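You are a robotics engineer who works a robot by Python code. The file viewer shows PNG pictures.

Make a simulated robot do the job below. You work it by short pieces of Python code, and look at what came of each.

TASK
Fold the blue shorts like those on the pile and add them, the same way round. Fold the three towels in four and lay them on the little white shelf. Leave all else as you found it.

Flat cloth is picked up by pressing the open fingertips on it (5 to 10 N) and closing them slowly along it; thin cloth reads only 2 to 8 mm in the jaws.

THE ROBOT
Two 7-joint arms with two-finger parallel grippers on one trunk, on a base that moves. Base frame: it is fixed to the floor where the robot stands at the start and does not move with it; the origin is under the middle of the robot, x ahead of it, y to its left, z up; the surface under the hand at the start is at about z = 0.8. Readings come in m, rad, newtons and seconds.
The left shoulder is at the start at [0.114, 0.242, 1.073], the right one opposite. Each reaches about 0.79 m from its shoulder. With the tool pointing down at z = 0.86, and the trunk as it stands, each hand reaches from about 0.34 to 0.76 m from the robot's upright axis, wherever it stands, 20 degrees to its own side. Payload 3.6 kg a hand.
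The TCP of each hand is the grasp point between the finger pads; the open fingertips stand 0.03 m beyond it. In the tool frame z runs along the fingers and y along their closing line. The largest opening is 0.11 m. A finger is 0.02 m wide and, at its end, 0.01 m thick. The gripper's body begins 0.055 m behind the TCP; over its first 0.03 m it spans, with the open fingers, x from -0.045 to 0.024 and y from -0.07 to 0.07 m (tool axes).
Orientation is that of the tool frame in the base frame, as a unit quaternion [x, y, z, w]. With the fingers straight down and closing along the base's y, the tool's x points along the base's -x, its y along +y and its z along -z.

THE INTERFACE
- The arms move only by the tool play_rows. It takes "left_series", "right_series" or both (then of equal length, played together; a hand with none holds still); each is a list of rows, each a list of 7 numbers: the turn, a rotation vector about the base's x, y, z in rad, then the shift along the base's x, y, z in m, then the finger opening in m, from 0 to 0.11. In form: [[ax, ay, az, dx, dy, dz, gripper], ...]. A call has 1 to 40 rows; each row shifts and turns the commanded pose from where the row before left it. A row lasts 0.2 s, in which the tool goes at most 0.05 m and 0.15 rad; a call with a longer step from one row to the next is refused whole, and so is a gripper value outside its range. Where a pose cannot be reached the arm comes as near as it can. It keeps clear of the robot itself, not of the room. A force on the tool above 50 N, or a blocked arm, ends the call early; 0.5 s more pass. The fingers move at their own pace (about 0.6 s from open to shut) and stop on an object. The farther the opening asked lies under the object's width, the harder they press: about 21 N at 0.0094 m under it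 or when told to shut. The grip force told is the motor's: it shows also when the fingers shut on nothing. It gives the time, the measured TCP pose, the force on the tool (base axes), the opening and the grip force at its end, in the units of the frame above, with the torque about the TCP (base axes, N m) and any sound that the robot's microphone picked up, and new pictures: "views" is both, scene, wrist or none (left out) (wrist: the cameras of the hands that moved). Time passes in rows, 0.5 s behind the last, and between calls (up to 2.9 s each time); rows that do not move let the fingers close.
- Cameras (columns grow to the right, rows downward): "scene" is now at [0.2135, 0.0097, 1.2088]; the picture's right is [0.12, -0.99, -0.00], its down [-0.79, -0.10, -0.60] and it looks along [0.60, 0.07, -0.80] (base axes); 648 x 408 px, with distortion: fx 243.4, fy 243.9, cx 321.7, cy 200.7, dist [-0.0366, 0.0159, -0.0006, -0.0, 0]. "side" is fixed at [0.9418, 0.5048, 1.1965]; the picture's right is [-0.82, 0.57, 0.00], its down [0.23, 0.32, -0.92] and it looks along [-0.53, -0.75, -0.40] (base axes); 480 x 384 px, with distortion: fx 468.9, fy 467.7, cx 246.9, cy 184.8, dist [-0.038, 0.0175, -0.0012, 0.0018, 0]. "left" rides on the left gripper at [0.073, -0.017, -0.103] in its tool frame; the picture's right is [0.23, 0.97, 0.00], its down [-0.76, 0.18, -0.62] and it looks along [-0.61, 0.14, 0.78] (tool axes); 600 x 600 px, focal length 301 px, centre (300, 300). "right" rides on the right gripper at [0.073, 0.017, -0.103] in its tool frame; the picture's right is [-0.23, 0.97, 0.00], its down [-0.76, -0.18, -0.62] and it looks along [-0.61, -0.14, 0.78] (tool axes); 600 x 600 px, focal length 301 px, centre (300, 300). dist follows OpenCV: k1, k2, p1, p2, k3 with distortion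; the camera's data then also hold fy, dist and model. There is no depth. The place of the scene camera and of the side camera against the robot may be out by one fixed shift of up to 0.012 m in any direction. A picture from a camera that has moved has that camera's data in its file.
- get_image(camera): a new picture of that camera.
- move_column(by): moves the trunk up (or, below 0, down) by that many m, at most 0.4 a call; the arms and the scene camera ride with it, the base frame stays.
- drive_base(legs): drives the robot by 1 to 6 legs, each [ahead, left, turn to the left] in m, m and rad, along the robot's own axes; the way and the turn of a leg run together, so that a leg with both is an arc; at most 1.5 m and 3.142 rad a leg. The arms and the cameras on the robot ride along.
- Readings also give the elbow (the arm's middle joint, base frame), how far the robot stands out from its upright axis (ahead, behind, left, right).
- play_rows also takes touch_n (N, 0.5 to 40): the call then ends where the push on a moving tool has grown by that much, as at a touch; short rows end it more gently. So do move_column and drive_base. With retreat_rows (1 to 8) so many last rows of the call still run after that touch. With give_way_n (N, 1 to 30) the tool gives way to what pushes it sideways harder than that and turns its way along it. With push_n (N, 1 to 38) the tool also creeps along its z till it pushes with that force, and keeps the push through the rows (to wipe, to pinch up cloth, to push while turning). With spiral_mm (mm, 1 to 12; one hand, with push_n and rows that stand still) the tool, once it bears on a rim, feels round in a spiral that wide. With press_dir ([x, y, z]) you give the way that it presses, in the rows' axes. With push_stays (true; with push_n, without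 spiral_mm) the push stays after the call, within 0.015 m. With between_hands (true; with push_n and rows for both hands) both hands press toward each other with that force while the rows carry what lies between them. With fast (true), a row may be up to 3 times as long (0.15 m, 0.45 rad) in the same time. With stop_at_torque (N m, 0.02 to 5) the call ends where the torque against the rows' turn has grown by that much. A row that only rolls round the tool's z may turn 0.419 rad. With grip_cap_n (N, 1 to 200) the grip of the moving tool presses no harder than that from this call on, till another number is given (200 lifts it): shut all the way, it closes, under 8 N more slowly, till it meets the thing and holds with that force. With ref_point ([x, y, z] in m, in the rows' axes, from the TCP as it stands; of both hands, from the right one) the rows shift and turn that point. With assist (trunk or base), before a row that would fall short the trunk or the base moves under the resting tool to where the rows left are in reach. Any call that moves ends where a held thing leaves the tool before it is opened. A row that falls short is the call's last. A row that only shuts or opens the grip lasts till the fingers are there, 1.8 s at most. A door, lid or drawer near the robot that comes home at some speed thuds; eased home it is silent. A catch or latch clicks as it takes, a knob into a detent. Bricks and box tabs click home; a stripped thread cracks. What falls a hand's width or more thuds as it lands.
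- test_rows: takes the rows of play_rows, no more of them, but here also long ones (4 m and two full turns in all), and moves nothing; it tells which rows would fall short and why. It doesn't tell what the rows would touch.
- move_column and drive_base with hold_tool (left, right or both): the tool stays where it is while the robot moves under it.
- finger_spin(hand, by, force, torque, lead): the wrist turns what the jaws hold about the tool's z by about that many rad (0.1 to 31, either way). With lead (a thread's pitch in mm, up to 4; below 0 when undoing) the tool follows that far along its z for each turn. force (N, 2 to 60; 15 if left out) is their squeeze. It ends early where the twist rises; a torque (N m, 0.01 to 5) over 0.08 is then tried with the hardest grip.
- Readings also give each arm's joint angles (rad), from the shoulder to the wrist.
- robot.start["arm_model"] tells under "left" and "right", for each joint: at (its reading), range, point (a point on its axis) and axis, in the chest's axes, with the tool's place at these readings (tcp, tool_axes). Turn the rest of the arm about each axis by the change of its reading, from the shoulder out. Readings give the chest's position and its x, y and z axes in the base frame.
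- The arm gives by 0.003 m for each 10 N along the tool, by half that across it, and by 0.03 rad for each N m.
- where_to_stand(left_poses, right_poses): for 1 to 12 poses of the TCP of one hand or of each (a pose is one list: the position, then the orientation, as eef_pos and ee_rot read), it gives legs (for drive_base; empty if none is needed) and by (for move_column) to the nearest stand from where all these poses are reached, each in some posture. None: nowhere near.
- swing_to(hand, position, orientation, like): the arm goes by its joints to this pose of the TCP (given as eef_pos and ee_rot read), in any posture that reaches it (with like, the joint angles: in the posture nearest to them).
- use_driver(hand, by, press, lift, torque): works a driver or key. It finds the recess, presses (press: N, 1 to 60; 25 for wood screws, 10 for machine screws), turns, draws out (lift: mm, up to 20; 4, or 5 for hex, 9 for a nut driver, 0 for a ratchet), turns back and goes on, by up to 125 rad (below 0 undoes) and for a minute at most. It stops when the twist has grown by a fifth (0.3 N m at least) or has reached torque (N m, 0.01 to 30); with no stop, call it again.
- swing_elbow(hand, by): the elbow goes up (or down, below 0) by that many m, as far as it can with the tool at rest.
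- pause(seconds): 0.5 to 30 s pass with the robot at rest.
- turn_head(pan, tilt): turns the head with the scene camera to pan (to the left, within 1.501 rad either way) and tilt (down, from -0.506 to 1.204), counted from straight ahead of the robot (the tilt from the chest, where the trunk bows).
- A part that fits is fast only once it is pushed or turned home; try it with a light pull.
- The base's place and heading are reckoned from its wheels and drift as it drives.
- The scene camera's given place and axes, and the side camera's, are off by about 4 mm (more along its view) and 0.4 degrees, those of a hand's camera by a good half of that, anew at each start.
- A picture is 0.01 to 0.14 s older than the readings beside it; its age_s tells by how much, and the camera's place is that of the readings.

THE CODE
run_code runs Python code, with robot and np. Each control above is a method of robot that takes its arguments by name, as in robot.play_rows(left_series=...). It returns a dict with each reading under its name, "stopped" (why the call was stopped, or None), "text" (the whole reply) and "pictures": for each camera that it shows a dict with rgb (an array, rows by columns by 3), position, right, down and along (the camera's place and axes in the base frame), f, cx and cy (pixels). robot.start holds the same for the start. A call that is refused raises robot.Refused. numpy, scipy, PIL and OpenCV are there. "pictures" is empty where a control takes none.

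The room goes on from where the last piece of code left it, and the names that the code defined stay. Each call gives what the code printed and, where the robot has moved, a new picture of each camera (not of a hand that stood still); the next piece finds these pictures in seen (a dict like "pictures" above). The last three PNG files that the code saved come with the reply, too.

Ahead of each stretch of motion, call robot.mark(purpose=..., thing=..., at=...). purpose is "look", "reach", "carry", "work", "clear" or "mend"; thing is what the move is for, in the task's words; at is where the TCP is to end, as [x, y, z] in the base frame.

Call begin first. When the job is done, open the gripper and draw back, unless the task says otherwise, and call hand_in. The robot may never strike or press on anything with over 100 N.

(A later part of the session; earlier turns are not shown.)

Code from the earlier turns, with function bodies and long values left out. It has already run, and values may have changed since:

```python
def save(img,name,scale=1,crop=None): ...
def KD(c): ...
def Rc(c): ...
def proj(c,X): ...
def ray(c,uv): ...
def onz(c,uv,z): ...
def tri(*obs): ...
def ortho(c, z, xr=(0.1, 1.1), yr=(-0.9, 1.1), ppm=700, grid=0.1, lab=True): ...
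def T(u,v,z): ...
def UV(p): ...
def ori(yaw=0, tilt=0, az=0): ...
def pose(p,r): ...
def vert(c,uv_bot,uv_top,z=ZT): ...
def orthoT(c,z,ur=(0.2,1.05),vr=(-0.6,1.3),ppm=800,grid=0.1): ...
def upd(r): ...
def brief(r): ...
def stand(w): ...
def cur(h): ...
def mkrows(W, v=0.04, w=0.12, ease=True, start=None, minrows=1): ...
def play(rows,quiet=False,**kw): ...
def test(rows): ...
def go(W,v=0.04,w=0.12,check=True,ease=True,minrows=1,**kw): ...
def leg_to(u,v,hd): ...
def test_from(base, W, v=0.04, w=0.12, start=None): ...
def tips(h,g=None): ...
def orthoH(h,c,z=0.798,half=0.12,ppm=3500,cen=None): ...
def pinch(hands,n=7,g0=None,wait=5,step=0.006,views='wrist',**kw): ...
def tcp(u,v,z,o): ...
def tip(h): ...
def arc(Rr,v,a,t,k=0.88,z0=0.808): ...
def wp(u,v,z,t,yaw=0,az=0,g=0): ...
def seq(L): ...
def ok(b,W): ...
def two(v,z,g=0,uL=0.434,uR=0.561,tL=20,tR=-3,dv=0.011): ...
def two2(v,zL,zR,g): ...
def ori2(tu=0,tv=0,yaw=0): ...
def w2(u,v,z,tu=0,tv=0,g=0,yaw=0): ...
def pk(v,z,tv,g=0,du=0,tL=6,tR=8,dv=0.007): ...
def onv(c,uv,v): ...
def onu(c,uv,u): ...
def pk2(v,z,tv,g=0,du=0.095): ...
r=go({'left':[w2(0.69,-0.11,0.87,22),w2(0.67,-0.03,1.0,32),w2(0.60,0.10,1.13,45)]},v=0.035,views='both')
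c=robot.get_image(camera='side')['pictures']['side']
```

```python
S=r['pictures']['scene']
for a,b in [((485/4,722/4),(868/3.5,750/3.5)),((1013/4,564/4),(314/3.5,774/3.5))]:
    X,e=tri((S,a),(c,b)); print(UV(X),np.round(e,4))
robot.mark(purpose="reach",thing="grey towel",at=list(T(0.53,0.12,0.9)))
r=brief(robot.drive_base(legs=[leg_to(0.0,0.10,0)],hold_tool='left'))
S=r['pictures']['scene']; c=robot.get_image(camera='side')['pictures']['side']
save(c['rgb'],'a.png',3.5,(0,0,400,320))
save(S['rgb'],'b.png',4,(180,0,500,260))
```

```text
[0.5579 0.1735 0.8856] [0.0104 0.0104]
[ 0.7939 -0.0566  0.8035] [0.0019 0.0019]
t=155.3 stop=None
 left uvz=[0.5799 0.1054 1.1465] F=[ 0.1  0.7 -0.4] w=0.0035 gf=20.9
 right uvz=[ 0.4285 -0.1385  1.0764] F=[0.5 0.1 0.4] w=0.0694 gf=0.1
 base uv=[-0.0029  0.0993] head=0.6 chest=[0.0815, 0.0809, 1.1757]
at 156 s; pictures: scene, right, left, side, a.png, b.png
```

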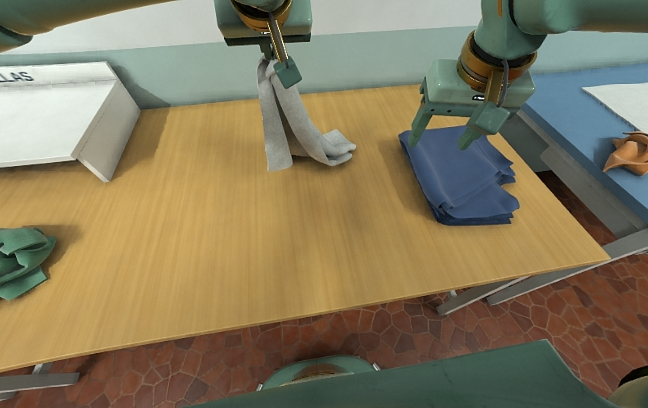

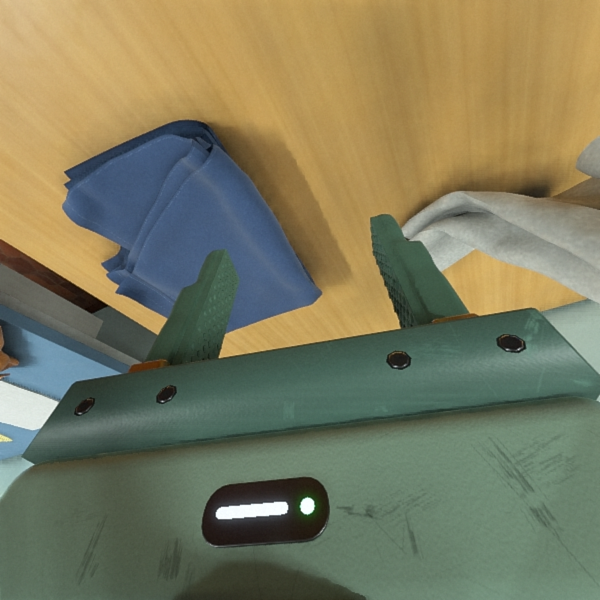

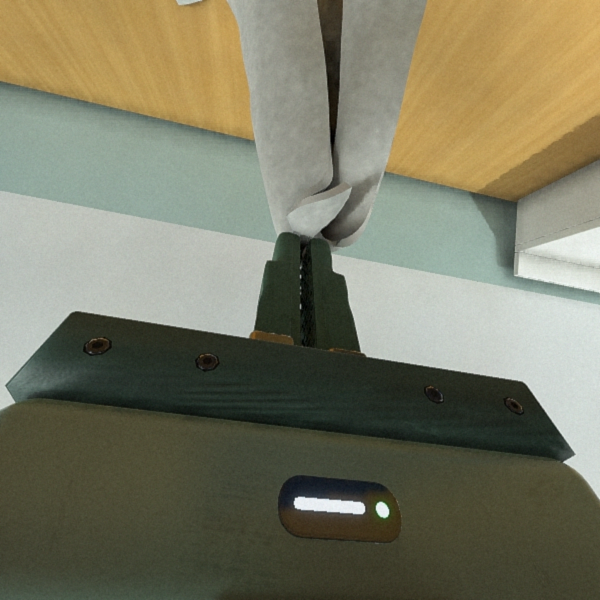

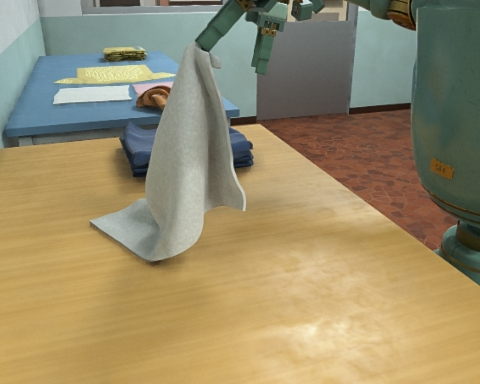

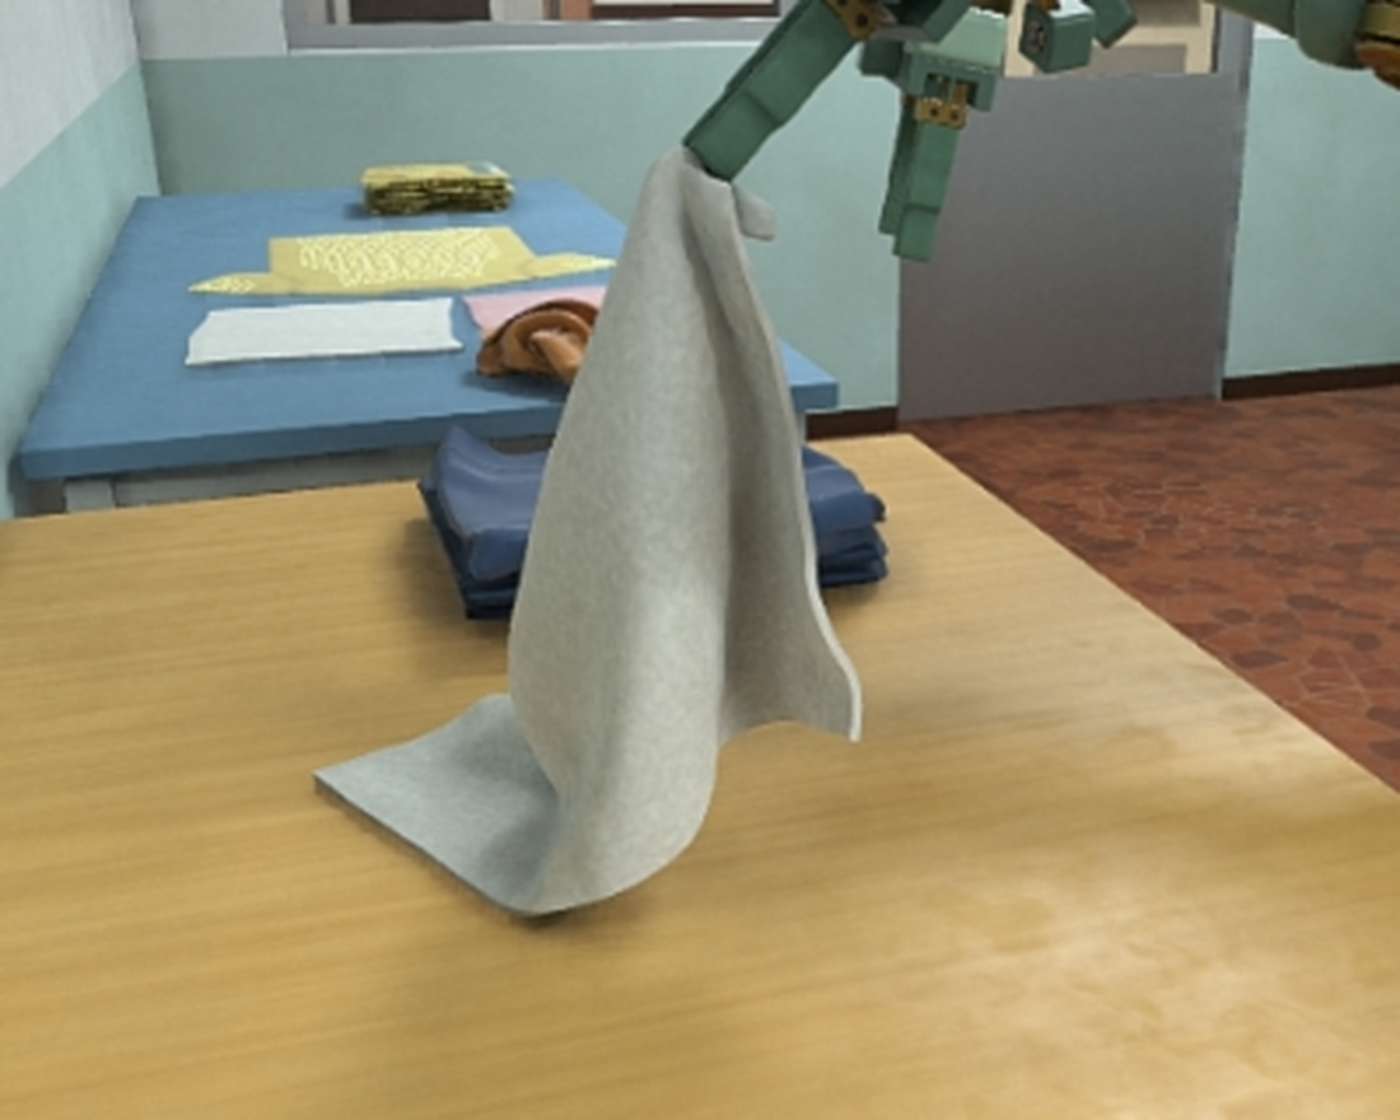

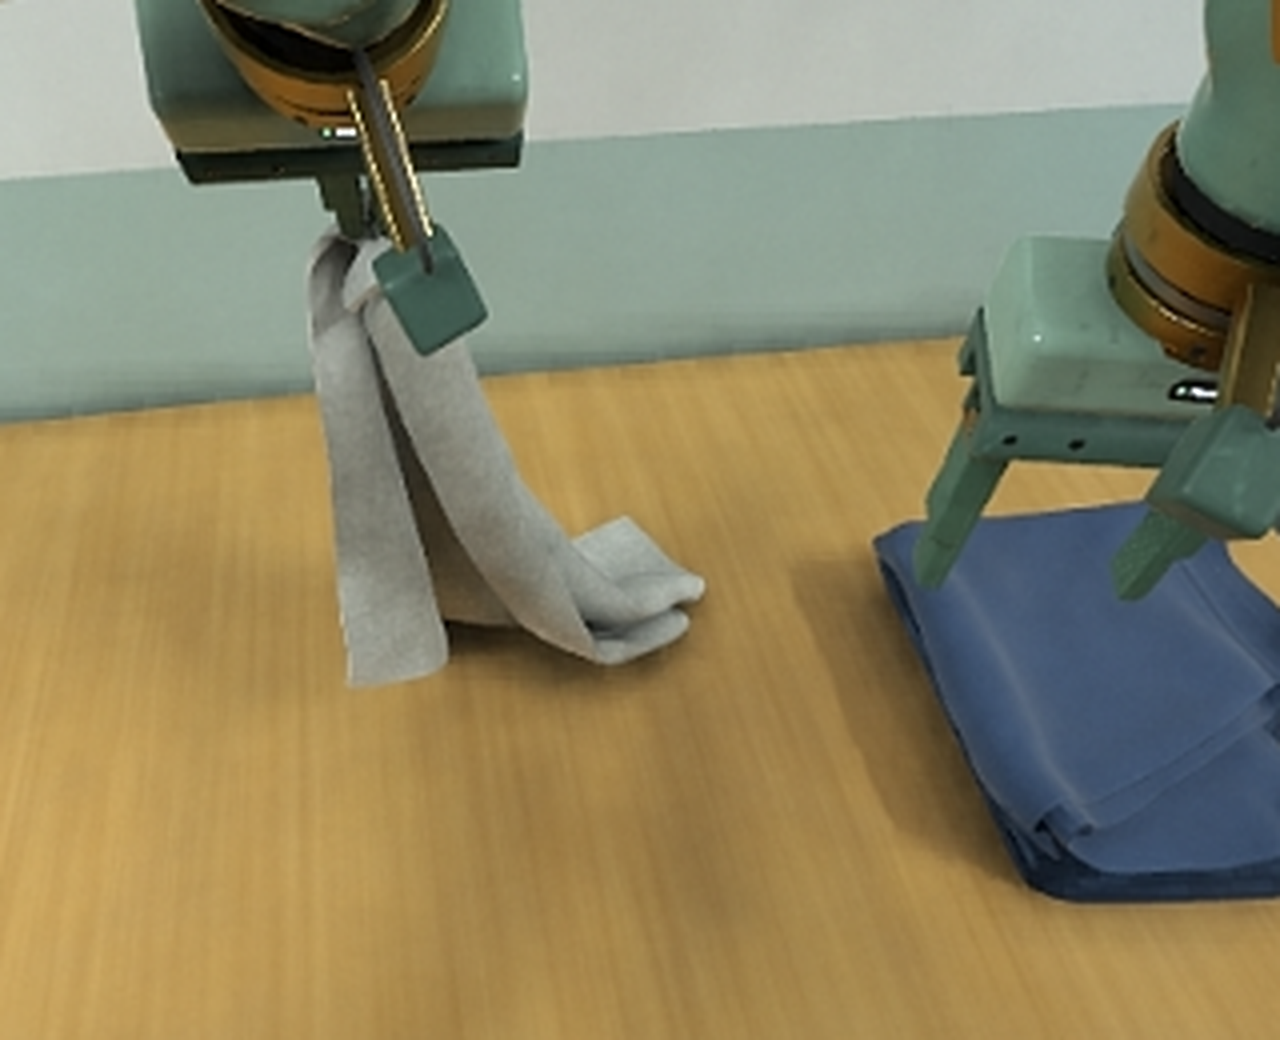

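```python
X,e=tri((S,(180+350/4,687/4)),(c,(856/3.5,740/3.5))); print(UV(X),e)
robot.mark(purpose="work",thing="grey towel",at=list(w2(0.635,0.275,0.885,18)[0]))
r=go({'left':[w2(0.55,0.06,1.11,40),w2(0.525,0.04,1.065,35),w2(0.54,0.075,1.025,30),w2(0.585,0.17,0.955,24),w2(0.635,0.275,0.885,18)],
      'right':[w2(0.44,-0.15,1.04,12,g=0.05),w2(0.44,-0.15,1.03,12,g=0.05),w2(0.44,-0.14,1.02,12,g=0.04),w2(0.44,-0.10,1.0,12,g=0.04),w2(0.45,-0.02,0.97,12,g=0.04)]},v=0.028,views='both')
S=r['pictures']['scene']; c=robot.get_image(camera='side')['pictures']['side']
save(c['rgb'],'a.png',3.5,(0,60,420,384))
save(orthoT(r['pictures']['right'],0.805,(0.35,0.85),(-0.15,0.35),2000,0.05),'b.png')
```

```text
[0.5666 0.1595 0.8856] [0.002982857349162153, 0.0029828573491621968]
t=160.0 stop=None
 left uvz=[0.6257 0.2758 0.9117] F=[ 0.4 -0.1 -0.1] w=0.0034 gf=20.9
 right uvz=[ 0.4441 -0.0202  0.998 ] F=[0.5 0.2 0. ] w=0.0396 gf=0.1
 base uv=[-0.0029  0.0993] head=0.6 chest=[0.0815, 0.0812, 1.1757]
 left joints allow a turn about the tool's z of: [4.189, -1.571]
 right joints allow a turn about the tool's z of: [1.047, -5.585]
at 160 s; pictures: scene, right, left, side, a.png, b.png
```

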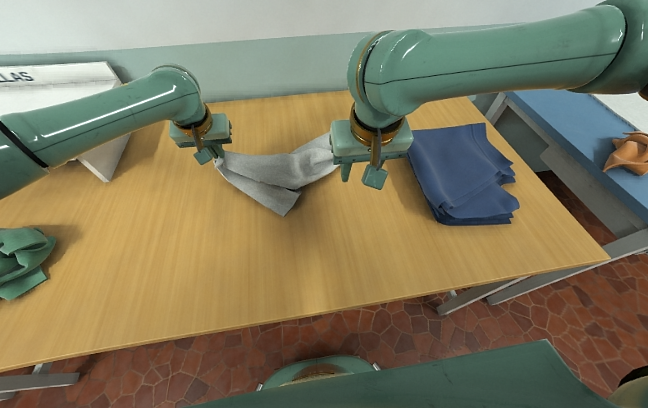

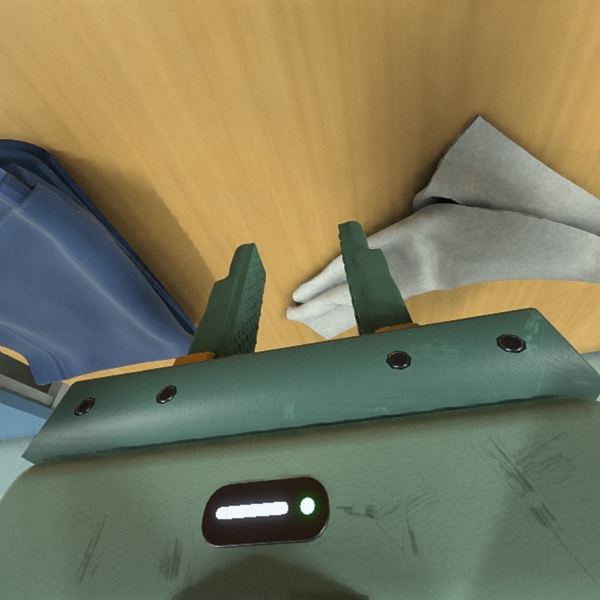

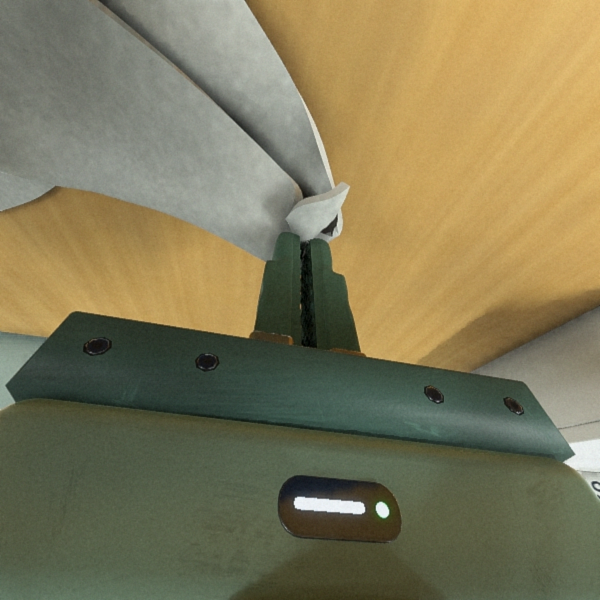

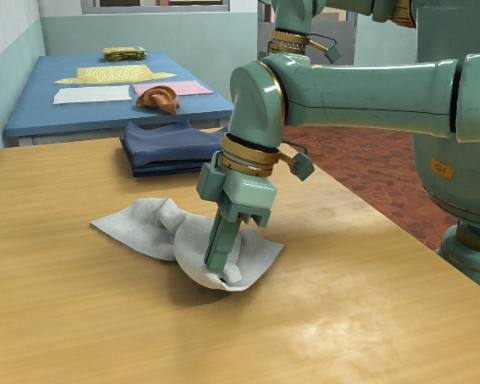

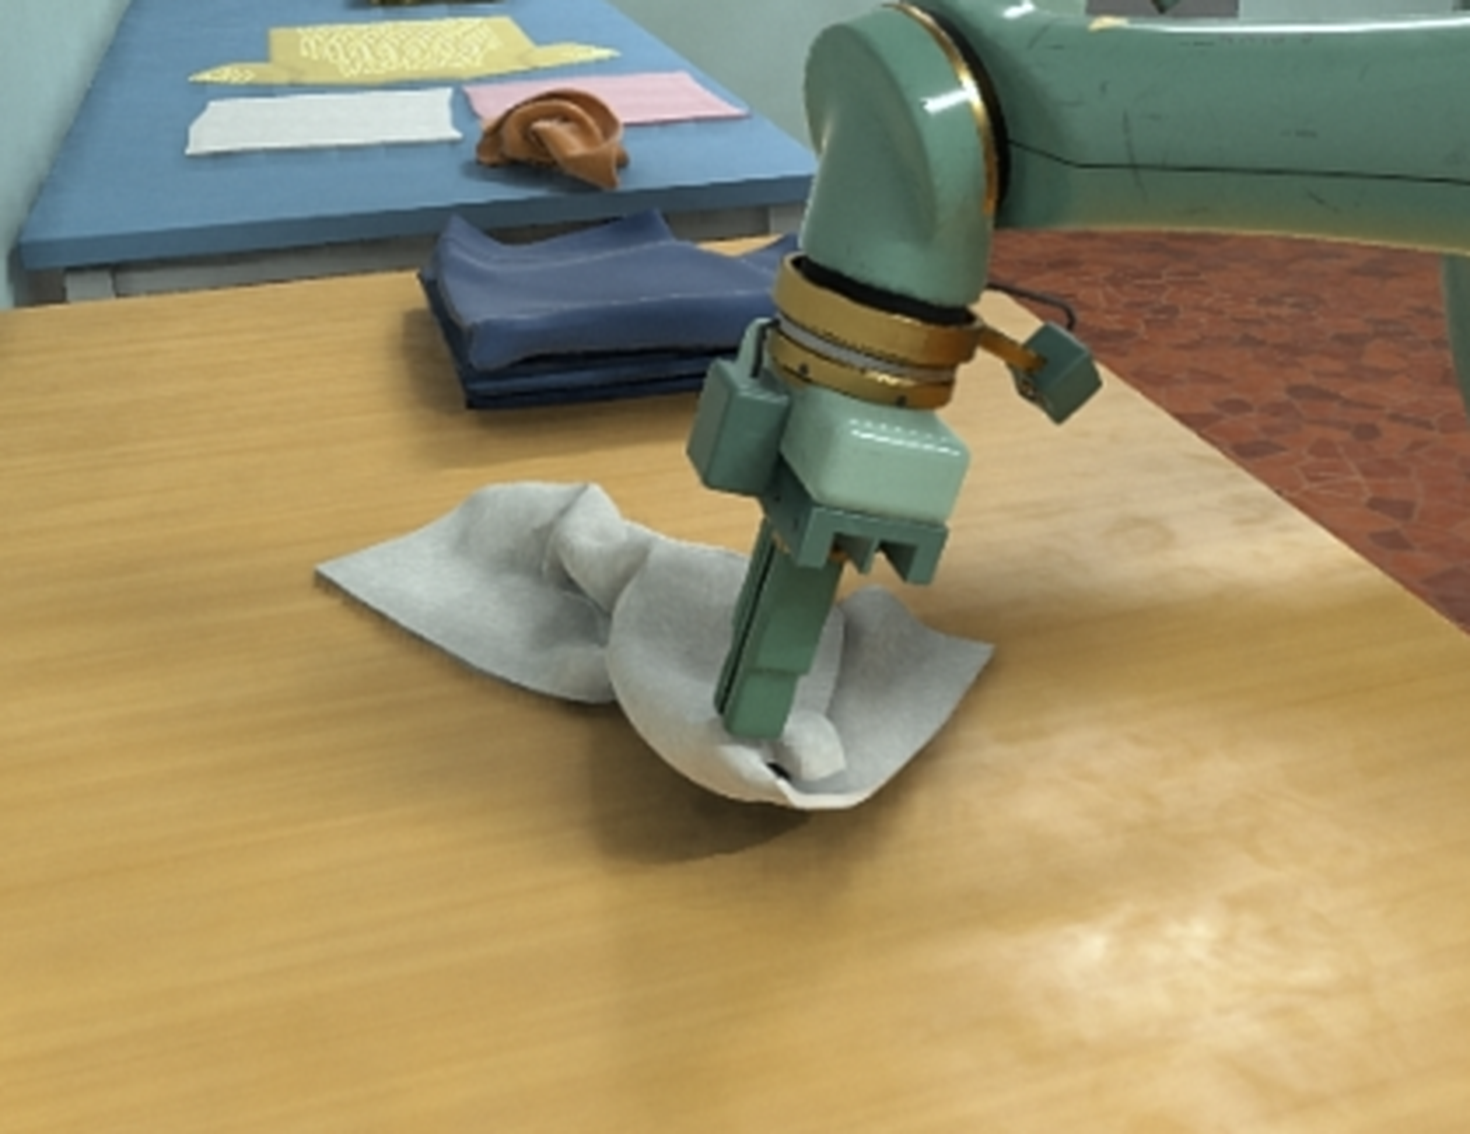

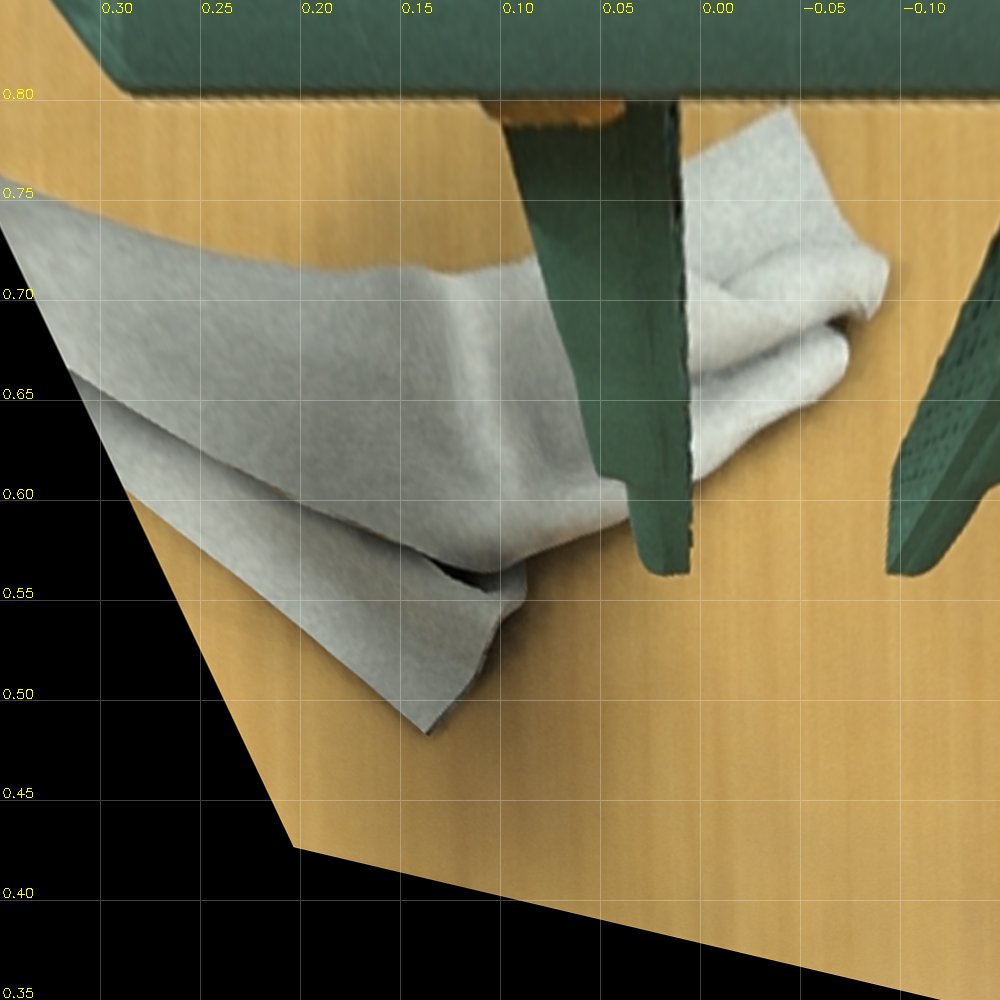

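```python
robot.mark(purpose="reach",thing="grey towel",at=list(w2(0.517,0.139,0.81,12)[0]))
r=go({'right':[w2(0.50,0.11,0.885,12,g=0.036),w2(0.515,0.139,0.835,12,g=0.036)]},v=0.035,views='wrist')
save(orthoH('right',r['pictures']['right'],0.806),'a.png')
```

```text
t=162.1 stop=None
 left uvz=[0.6257 0.2758 0.9115] F=[0.3 0.2 0.4] w=0.0034 gf=21.0
 right uvz=[0.5085 0.1399 0.8618] F=[0.6 1.  0.4] w=0.0365 gf=0.1
 base uv=[-0.0029  0.0993] head=0.6 chest=[0.0818, 0.0816, 1.1757]
 right joints allow a turn about the tool's z of: [1.047, -4.887]
at 162 s; pictures: scene, right, side, a.png
```

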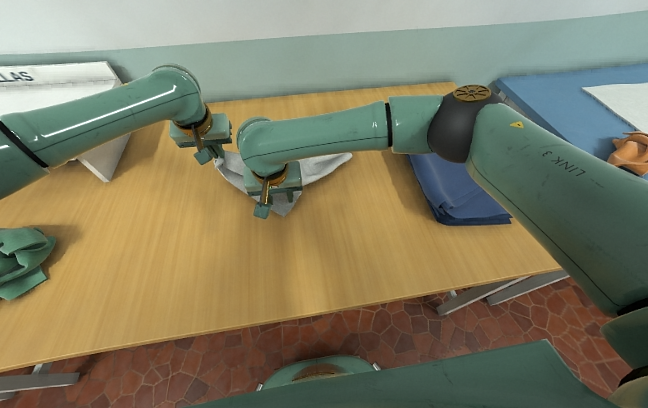

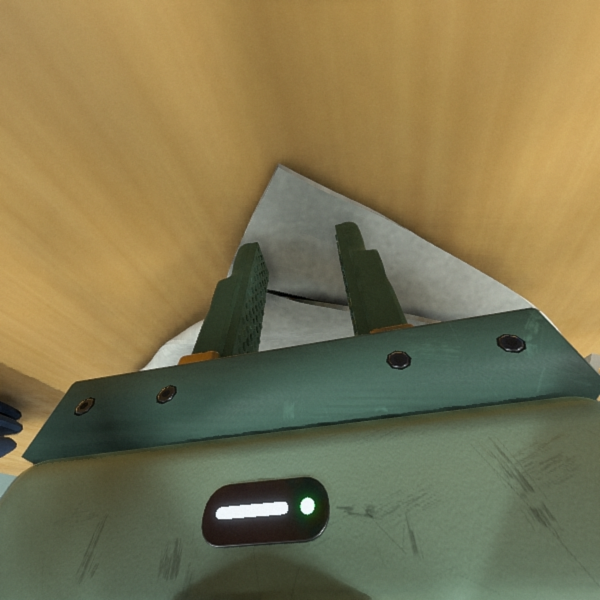

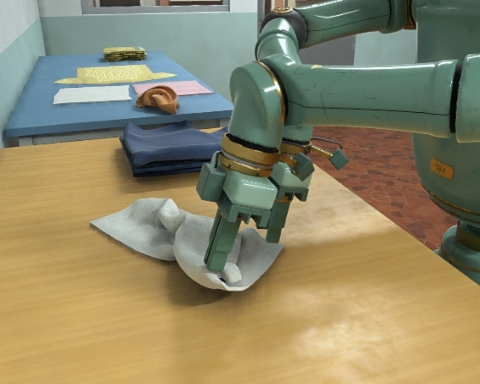

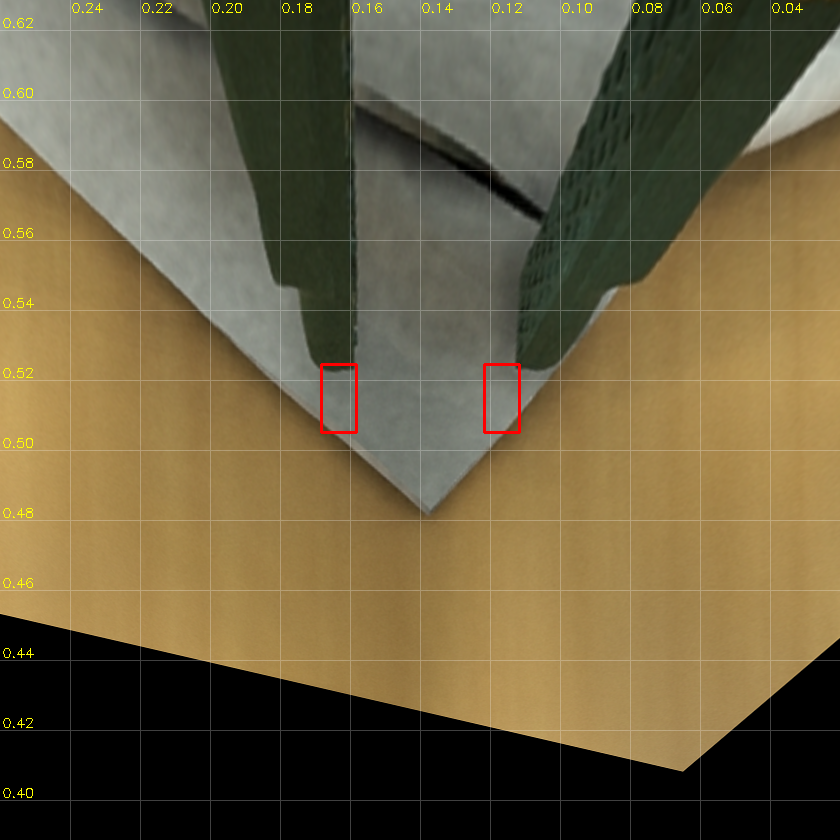

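```python
r=go({'right':[w2(0.517,0.140,0.813,12,g=0.036)]},v=0.012,quiet=True)
r=pinch(['right'],n=7,wait=3,views='none')
robot.mark(purpose="work",thing="grey towel",at=list(w2(0.52,0.02,1.30,40)[0]))
W={'left':[w2(0.63,0.275,0.92,18,yaw=-5),w2(0.59,0.25,1.08,25,yaw=-45),w2(0.53,0.235,1.30,40,yaw=-80)],
   'right':[w2(0.522,0.125,0.87,12),w2(0.54,0.05,1.07,25,yaw=15),w2(0.53,0.015,1.30,40,yaw=30)]}
print(test(mkrows(W,0.03)))
```

```text
t=170.4 stop=None
 left uvz=[0.6253 0.2758 0.9117] F=[ 0.1  0.1 -0.1] w=0.0034 gf=20.9
 right uvz=[0.5114 0.1401 0.8376] F=[1.6 0.6 7.1] w=0.0076 gf=2.3
 base uv=[-0.0029  0.0993] head=0.6 chest=[0.0813, 0.0817, 1.1758]
 left_mean force: [0.21, 0.11, 0.03]
 right_mean force: [1.27, 0.47, 6.77]
 right joints allow a turn about the tool's z of: [1.222, -4.712]
every row is in reach
at 170 s; pictures: scene, right, side
```

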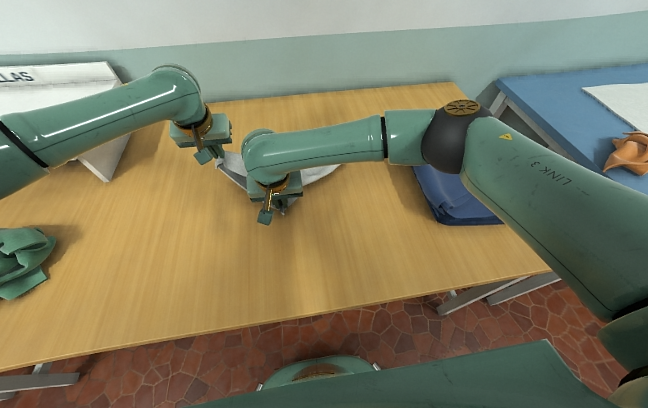

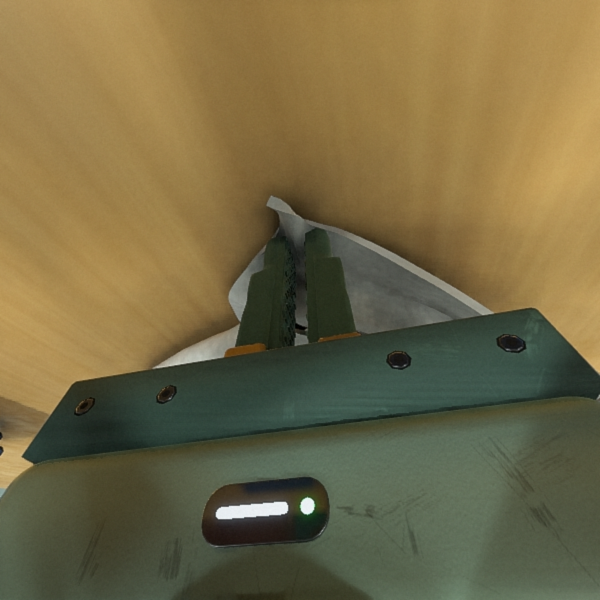

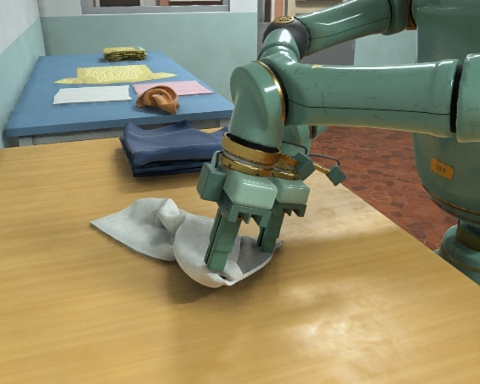

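```python
r=go(W,v=0.03,views='both')
S=r['pictures']['scene']; c=robot.get_image(camera='side')['pictures']['side']
save(c['rgb'],'a.png',3)
save(S['rgb'],'b.png',2.5)
```

```text
t=174.4 stop=None
 left uvz=[0.5111 0.2337 1.3222] F=[-0.2 -2.5 -0.6] w=0.0032 gf=20.7
 right uvz=[0.5114 0.0148 1.3192] F=[ 1.5  3.3 -0.7] w=0.0042 gf=21.0
 base uv=[-0.0029  0.0993] head=0.6 chest=[0.0817, 0.0815, 1.1755]
 left joints allow a turn about the tool's z of: [3.84, -2.967]
 right joints allow a turn about the tool's z of: [2.094, -4.887]
at 176 s; pictures: scene, right, left, side, a.png, b.png
```

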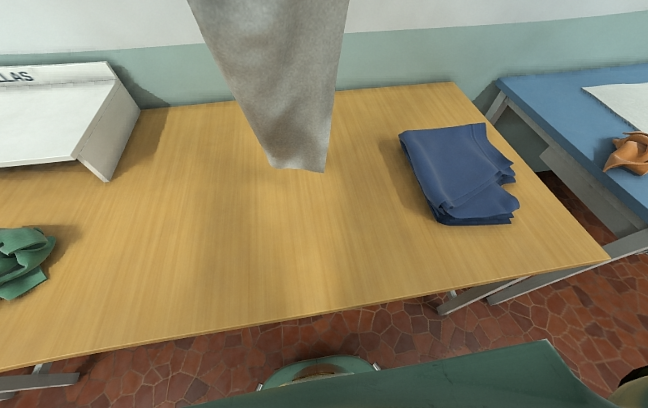

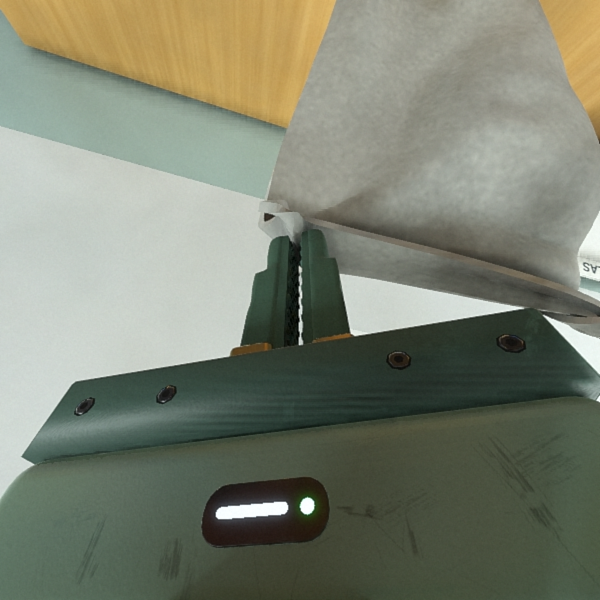

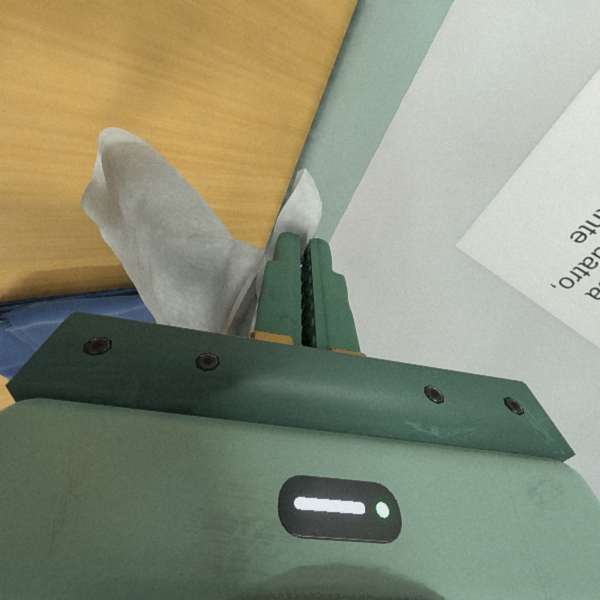

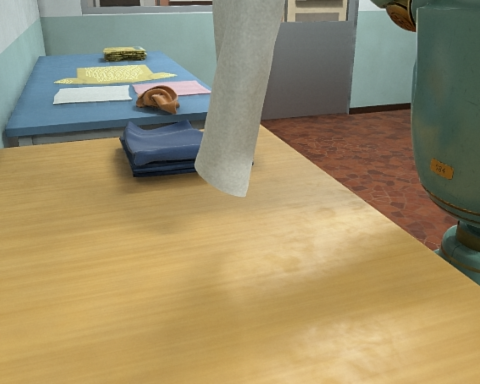

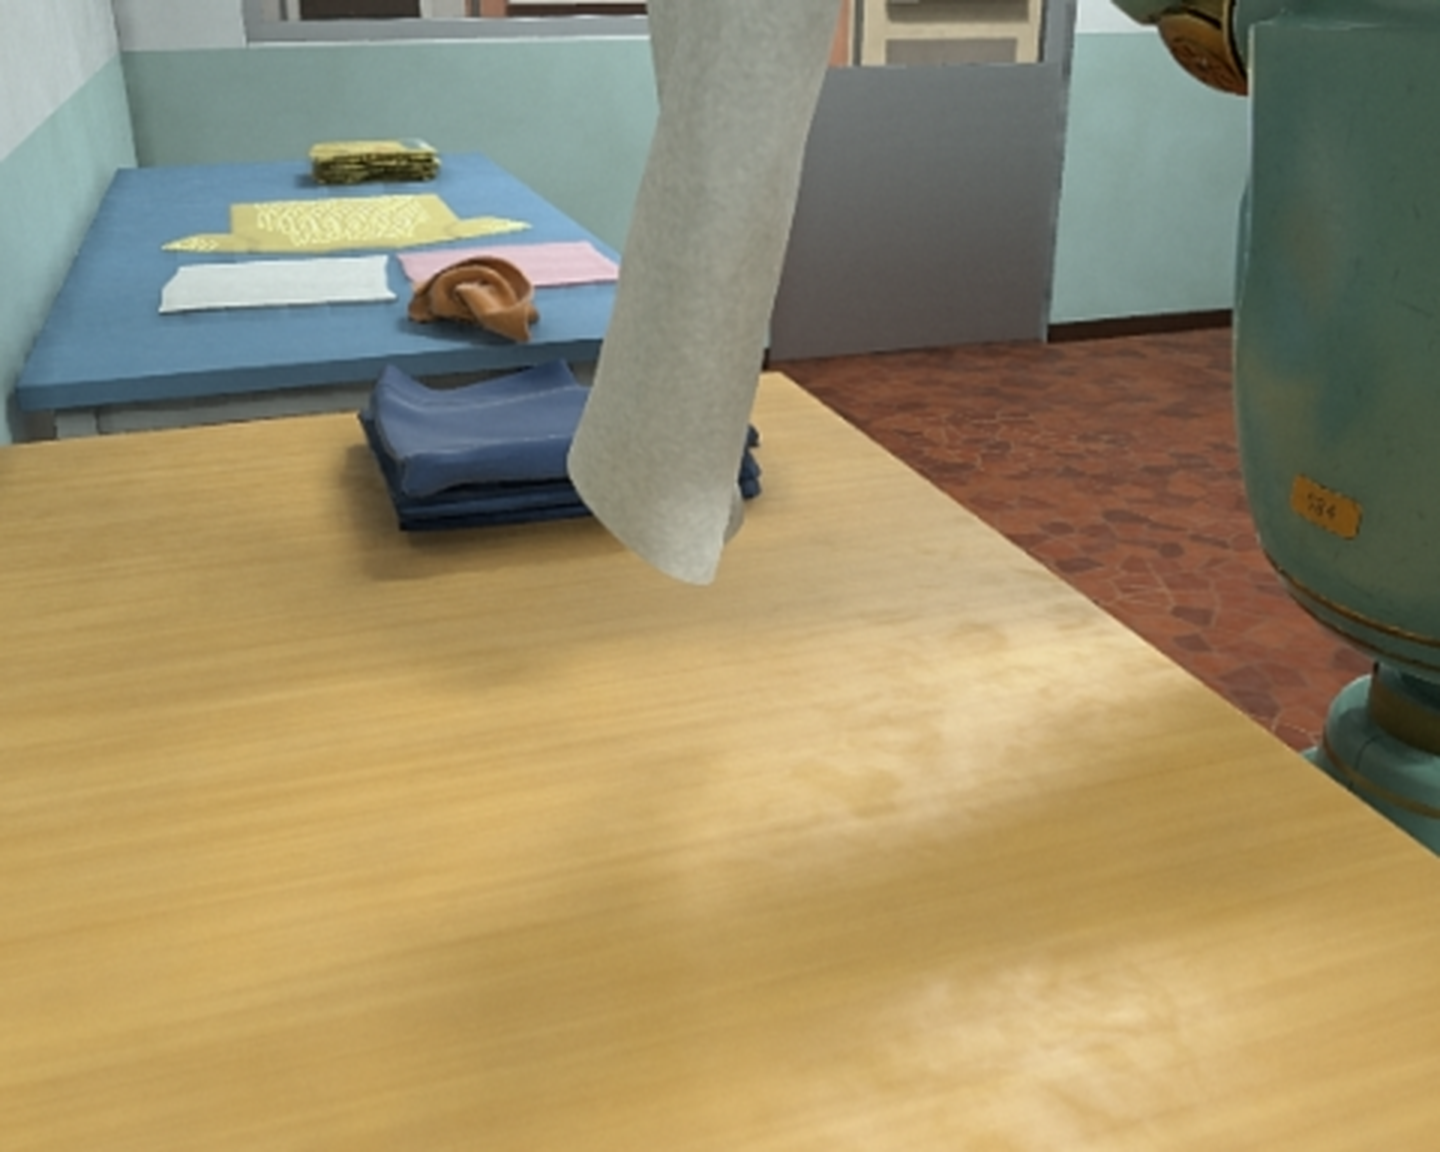

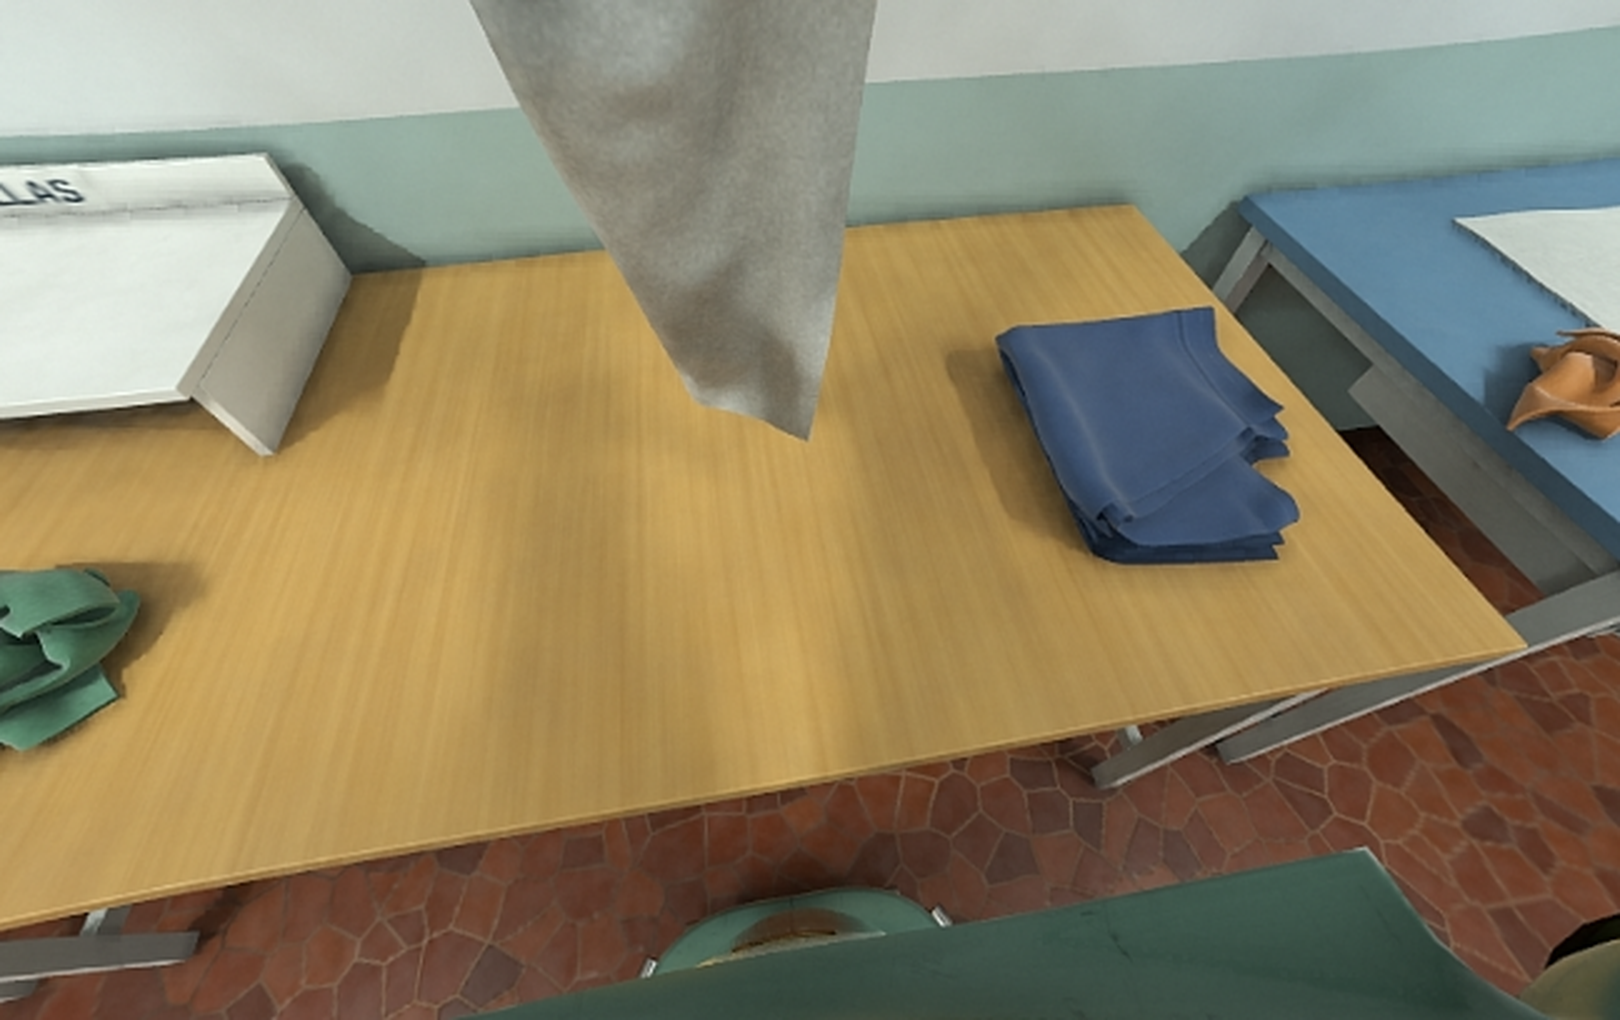

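```python
robot.mark(purpose="mend",thing="grey towel",at=list(w2(0.53,0.235,1.30,40)[0]))
p,rr=cur('left'); ax=rr.apply([0,0,1.])
n=10; wts=np.array([.5]+[1]*(n-2)+[.5]); wts/=wts.sum()
rows={'left':np.array([np.r_[-ax*np.radians(150)*w_,0,0,0,0] for w_ in wts])}
print(test(rows))
r=play(rows,views='both')
S=r['pictures']['scene']; c=robot.get_image(camera='side')['pictures']['side']
save(c['rgb'],'a.png',3,(120,0,360,260))
save(S['rgb'],'b.png',4,(140,0,420,220))
```

```text
every row is in reach
t=179.5 stop=None
 left uvz=[0.512  0.2336 1.3224] F=[-0.2 -2.4  0.1] w=0.0031 gf=20.4
 right uvz=[0.5123 0.0156 1.3182] F=[ 1.3  3.4 -0.7] w=0.0042 gf=20.7
 base uv=[-0.0029  0.0993] head=0.6 chest=[0.0819, 0.0813, 1.1753]
 left joints allow a turn about the tool's z of: [6.283, -0.349]
at 181 s; pictures: scene, left, side, a.png, b.png
```

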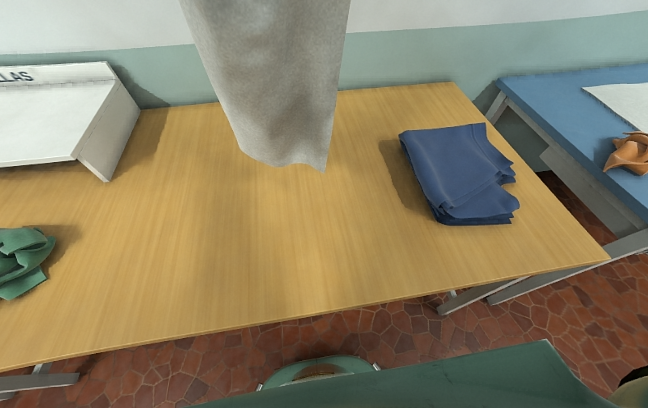

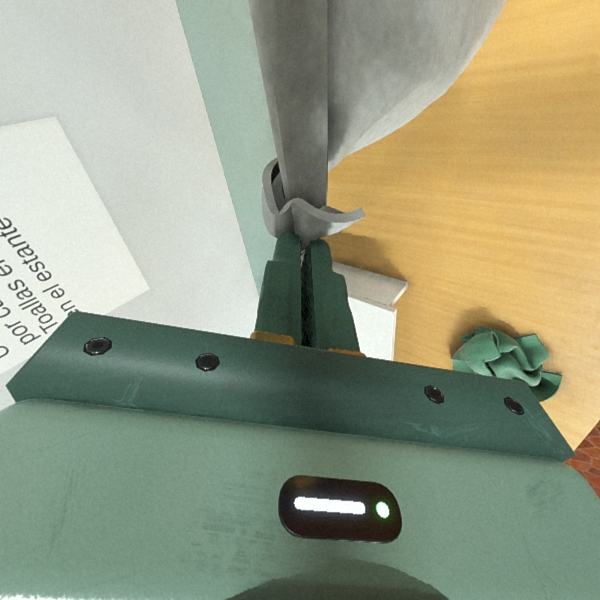

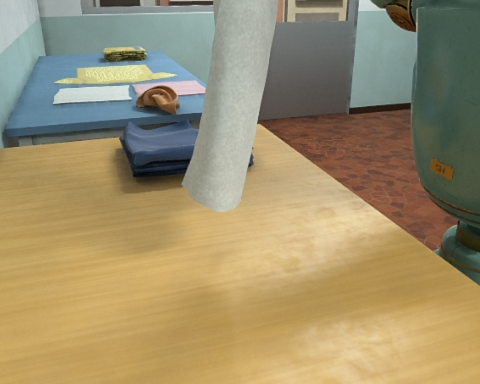

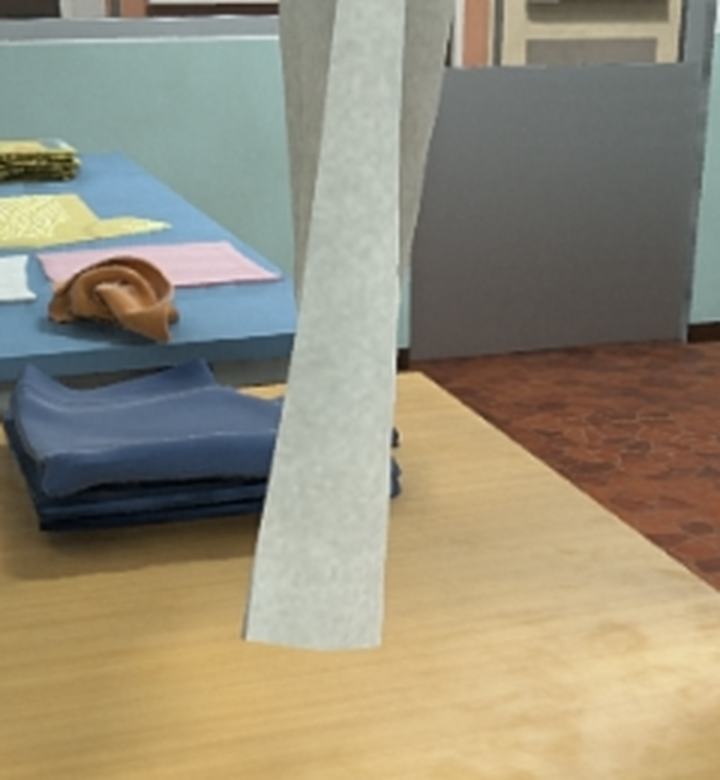

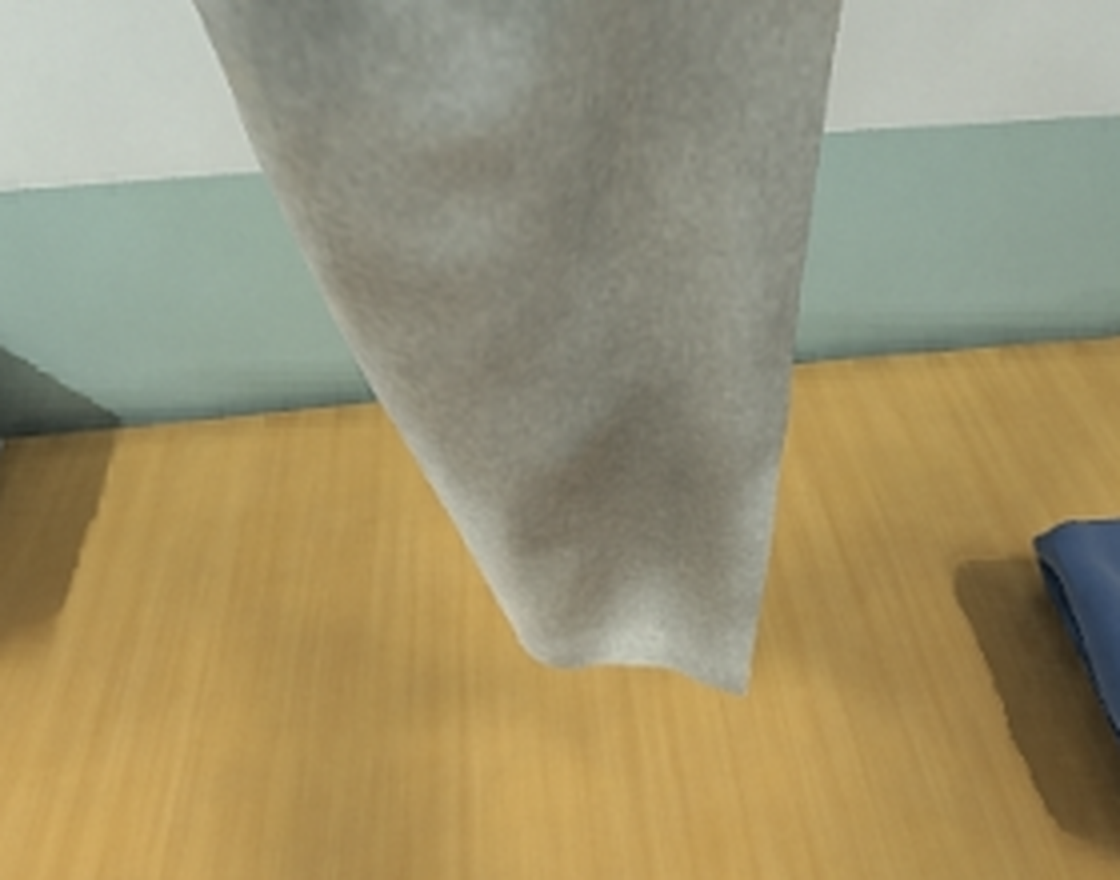

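```python
cl=seen['left']
print([onu(cl,uv,1.025) for uv in [(148,290),(55,117)]])
robot.mark(purpose="look",thing="notice on the wall",at=list(cur('left')[0]))
r=robot.turn_head(pan=0.35,tilt=0.1); upd(r)
S=r['pictures']['scene']
save(S['rgb'],'b.png',2.5)
c=robot.get_image(camera='side')['pictures']['side']
save(c['rgb'],'a.png',3,(120,0,360,260))
```

```text
[array([1.025 , 0.4787, 1.2444]), array([1.025 , 0.1738, 1.2438])]
at 184 s; pictures: scene, side, b.png, a.png
```

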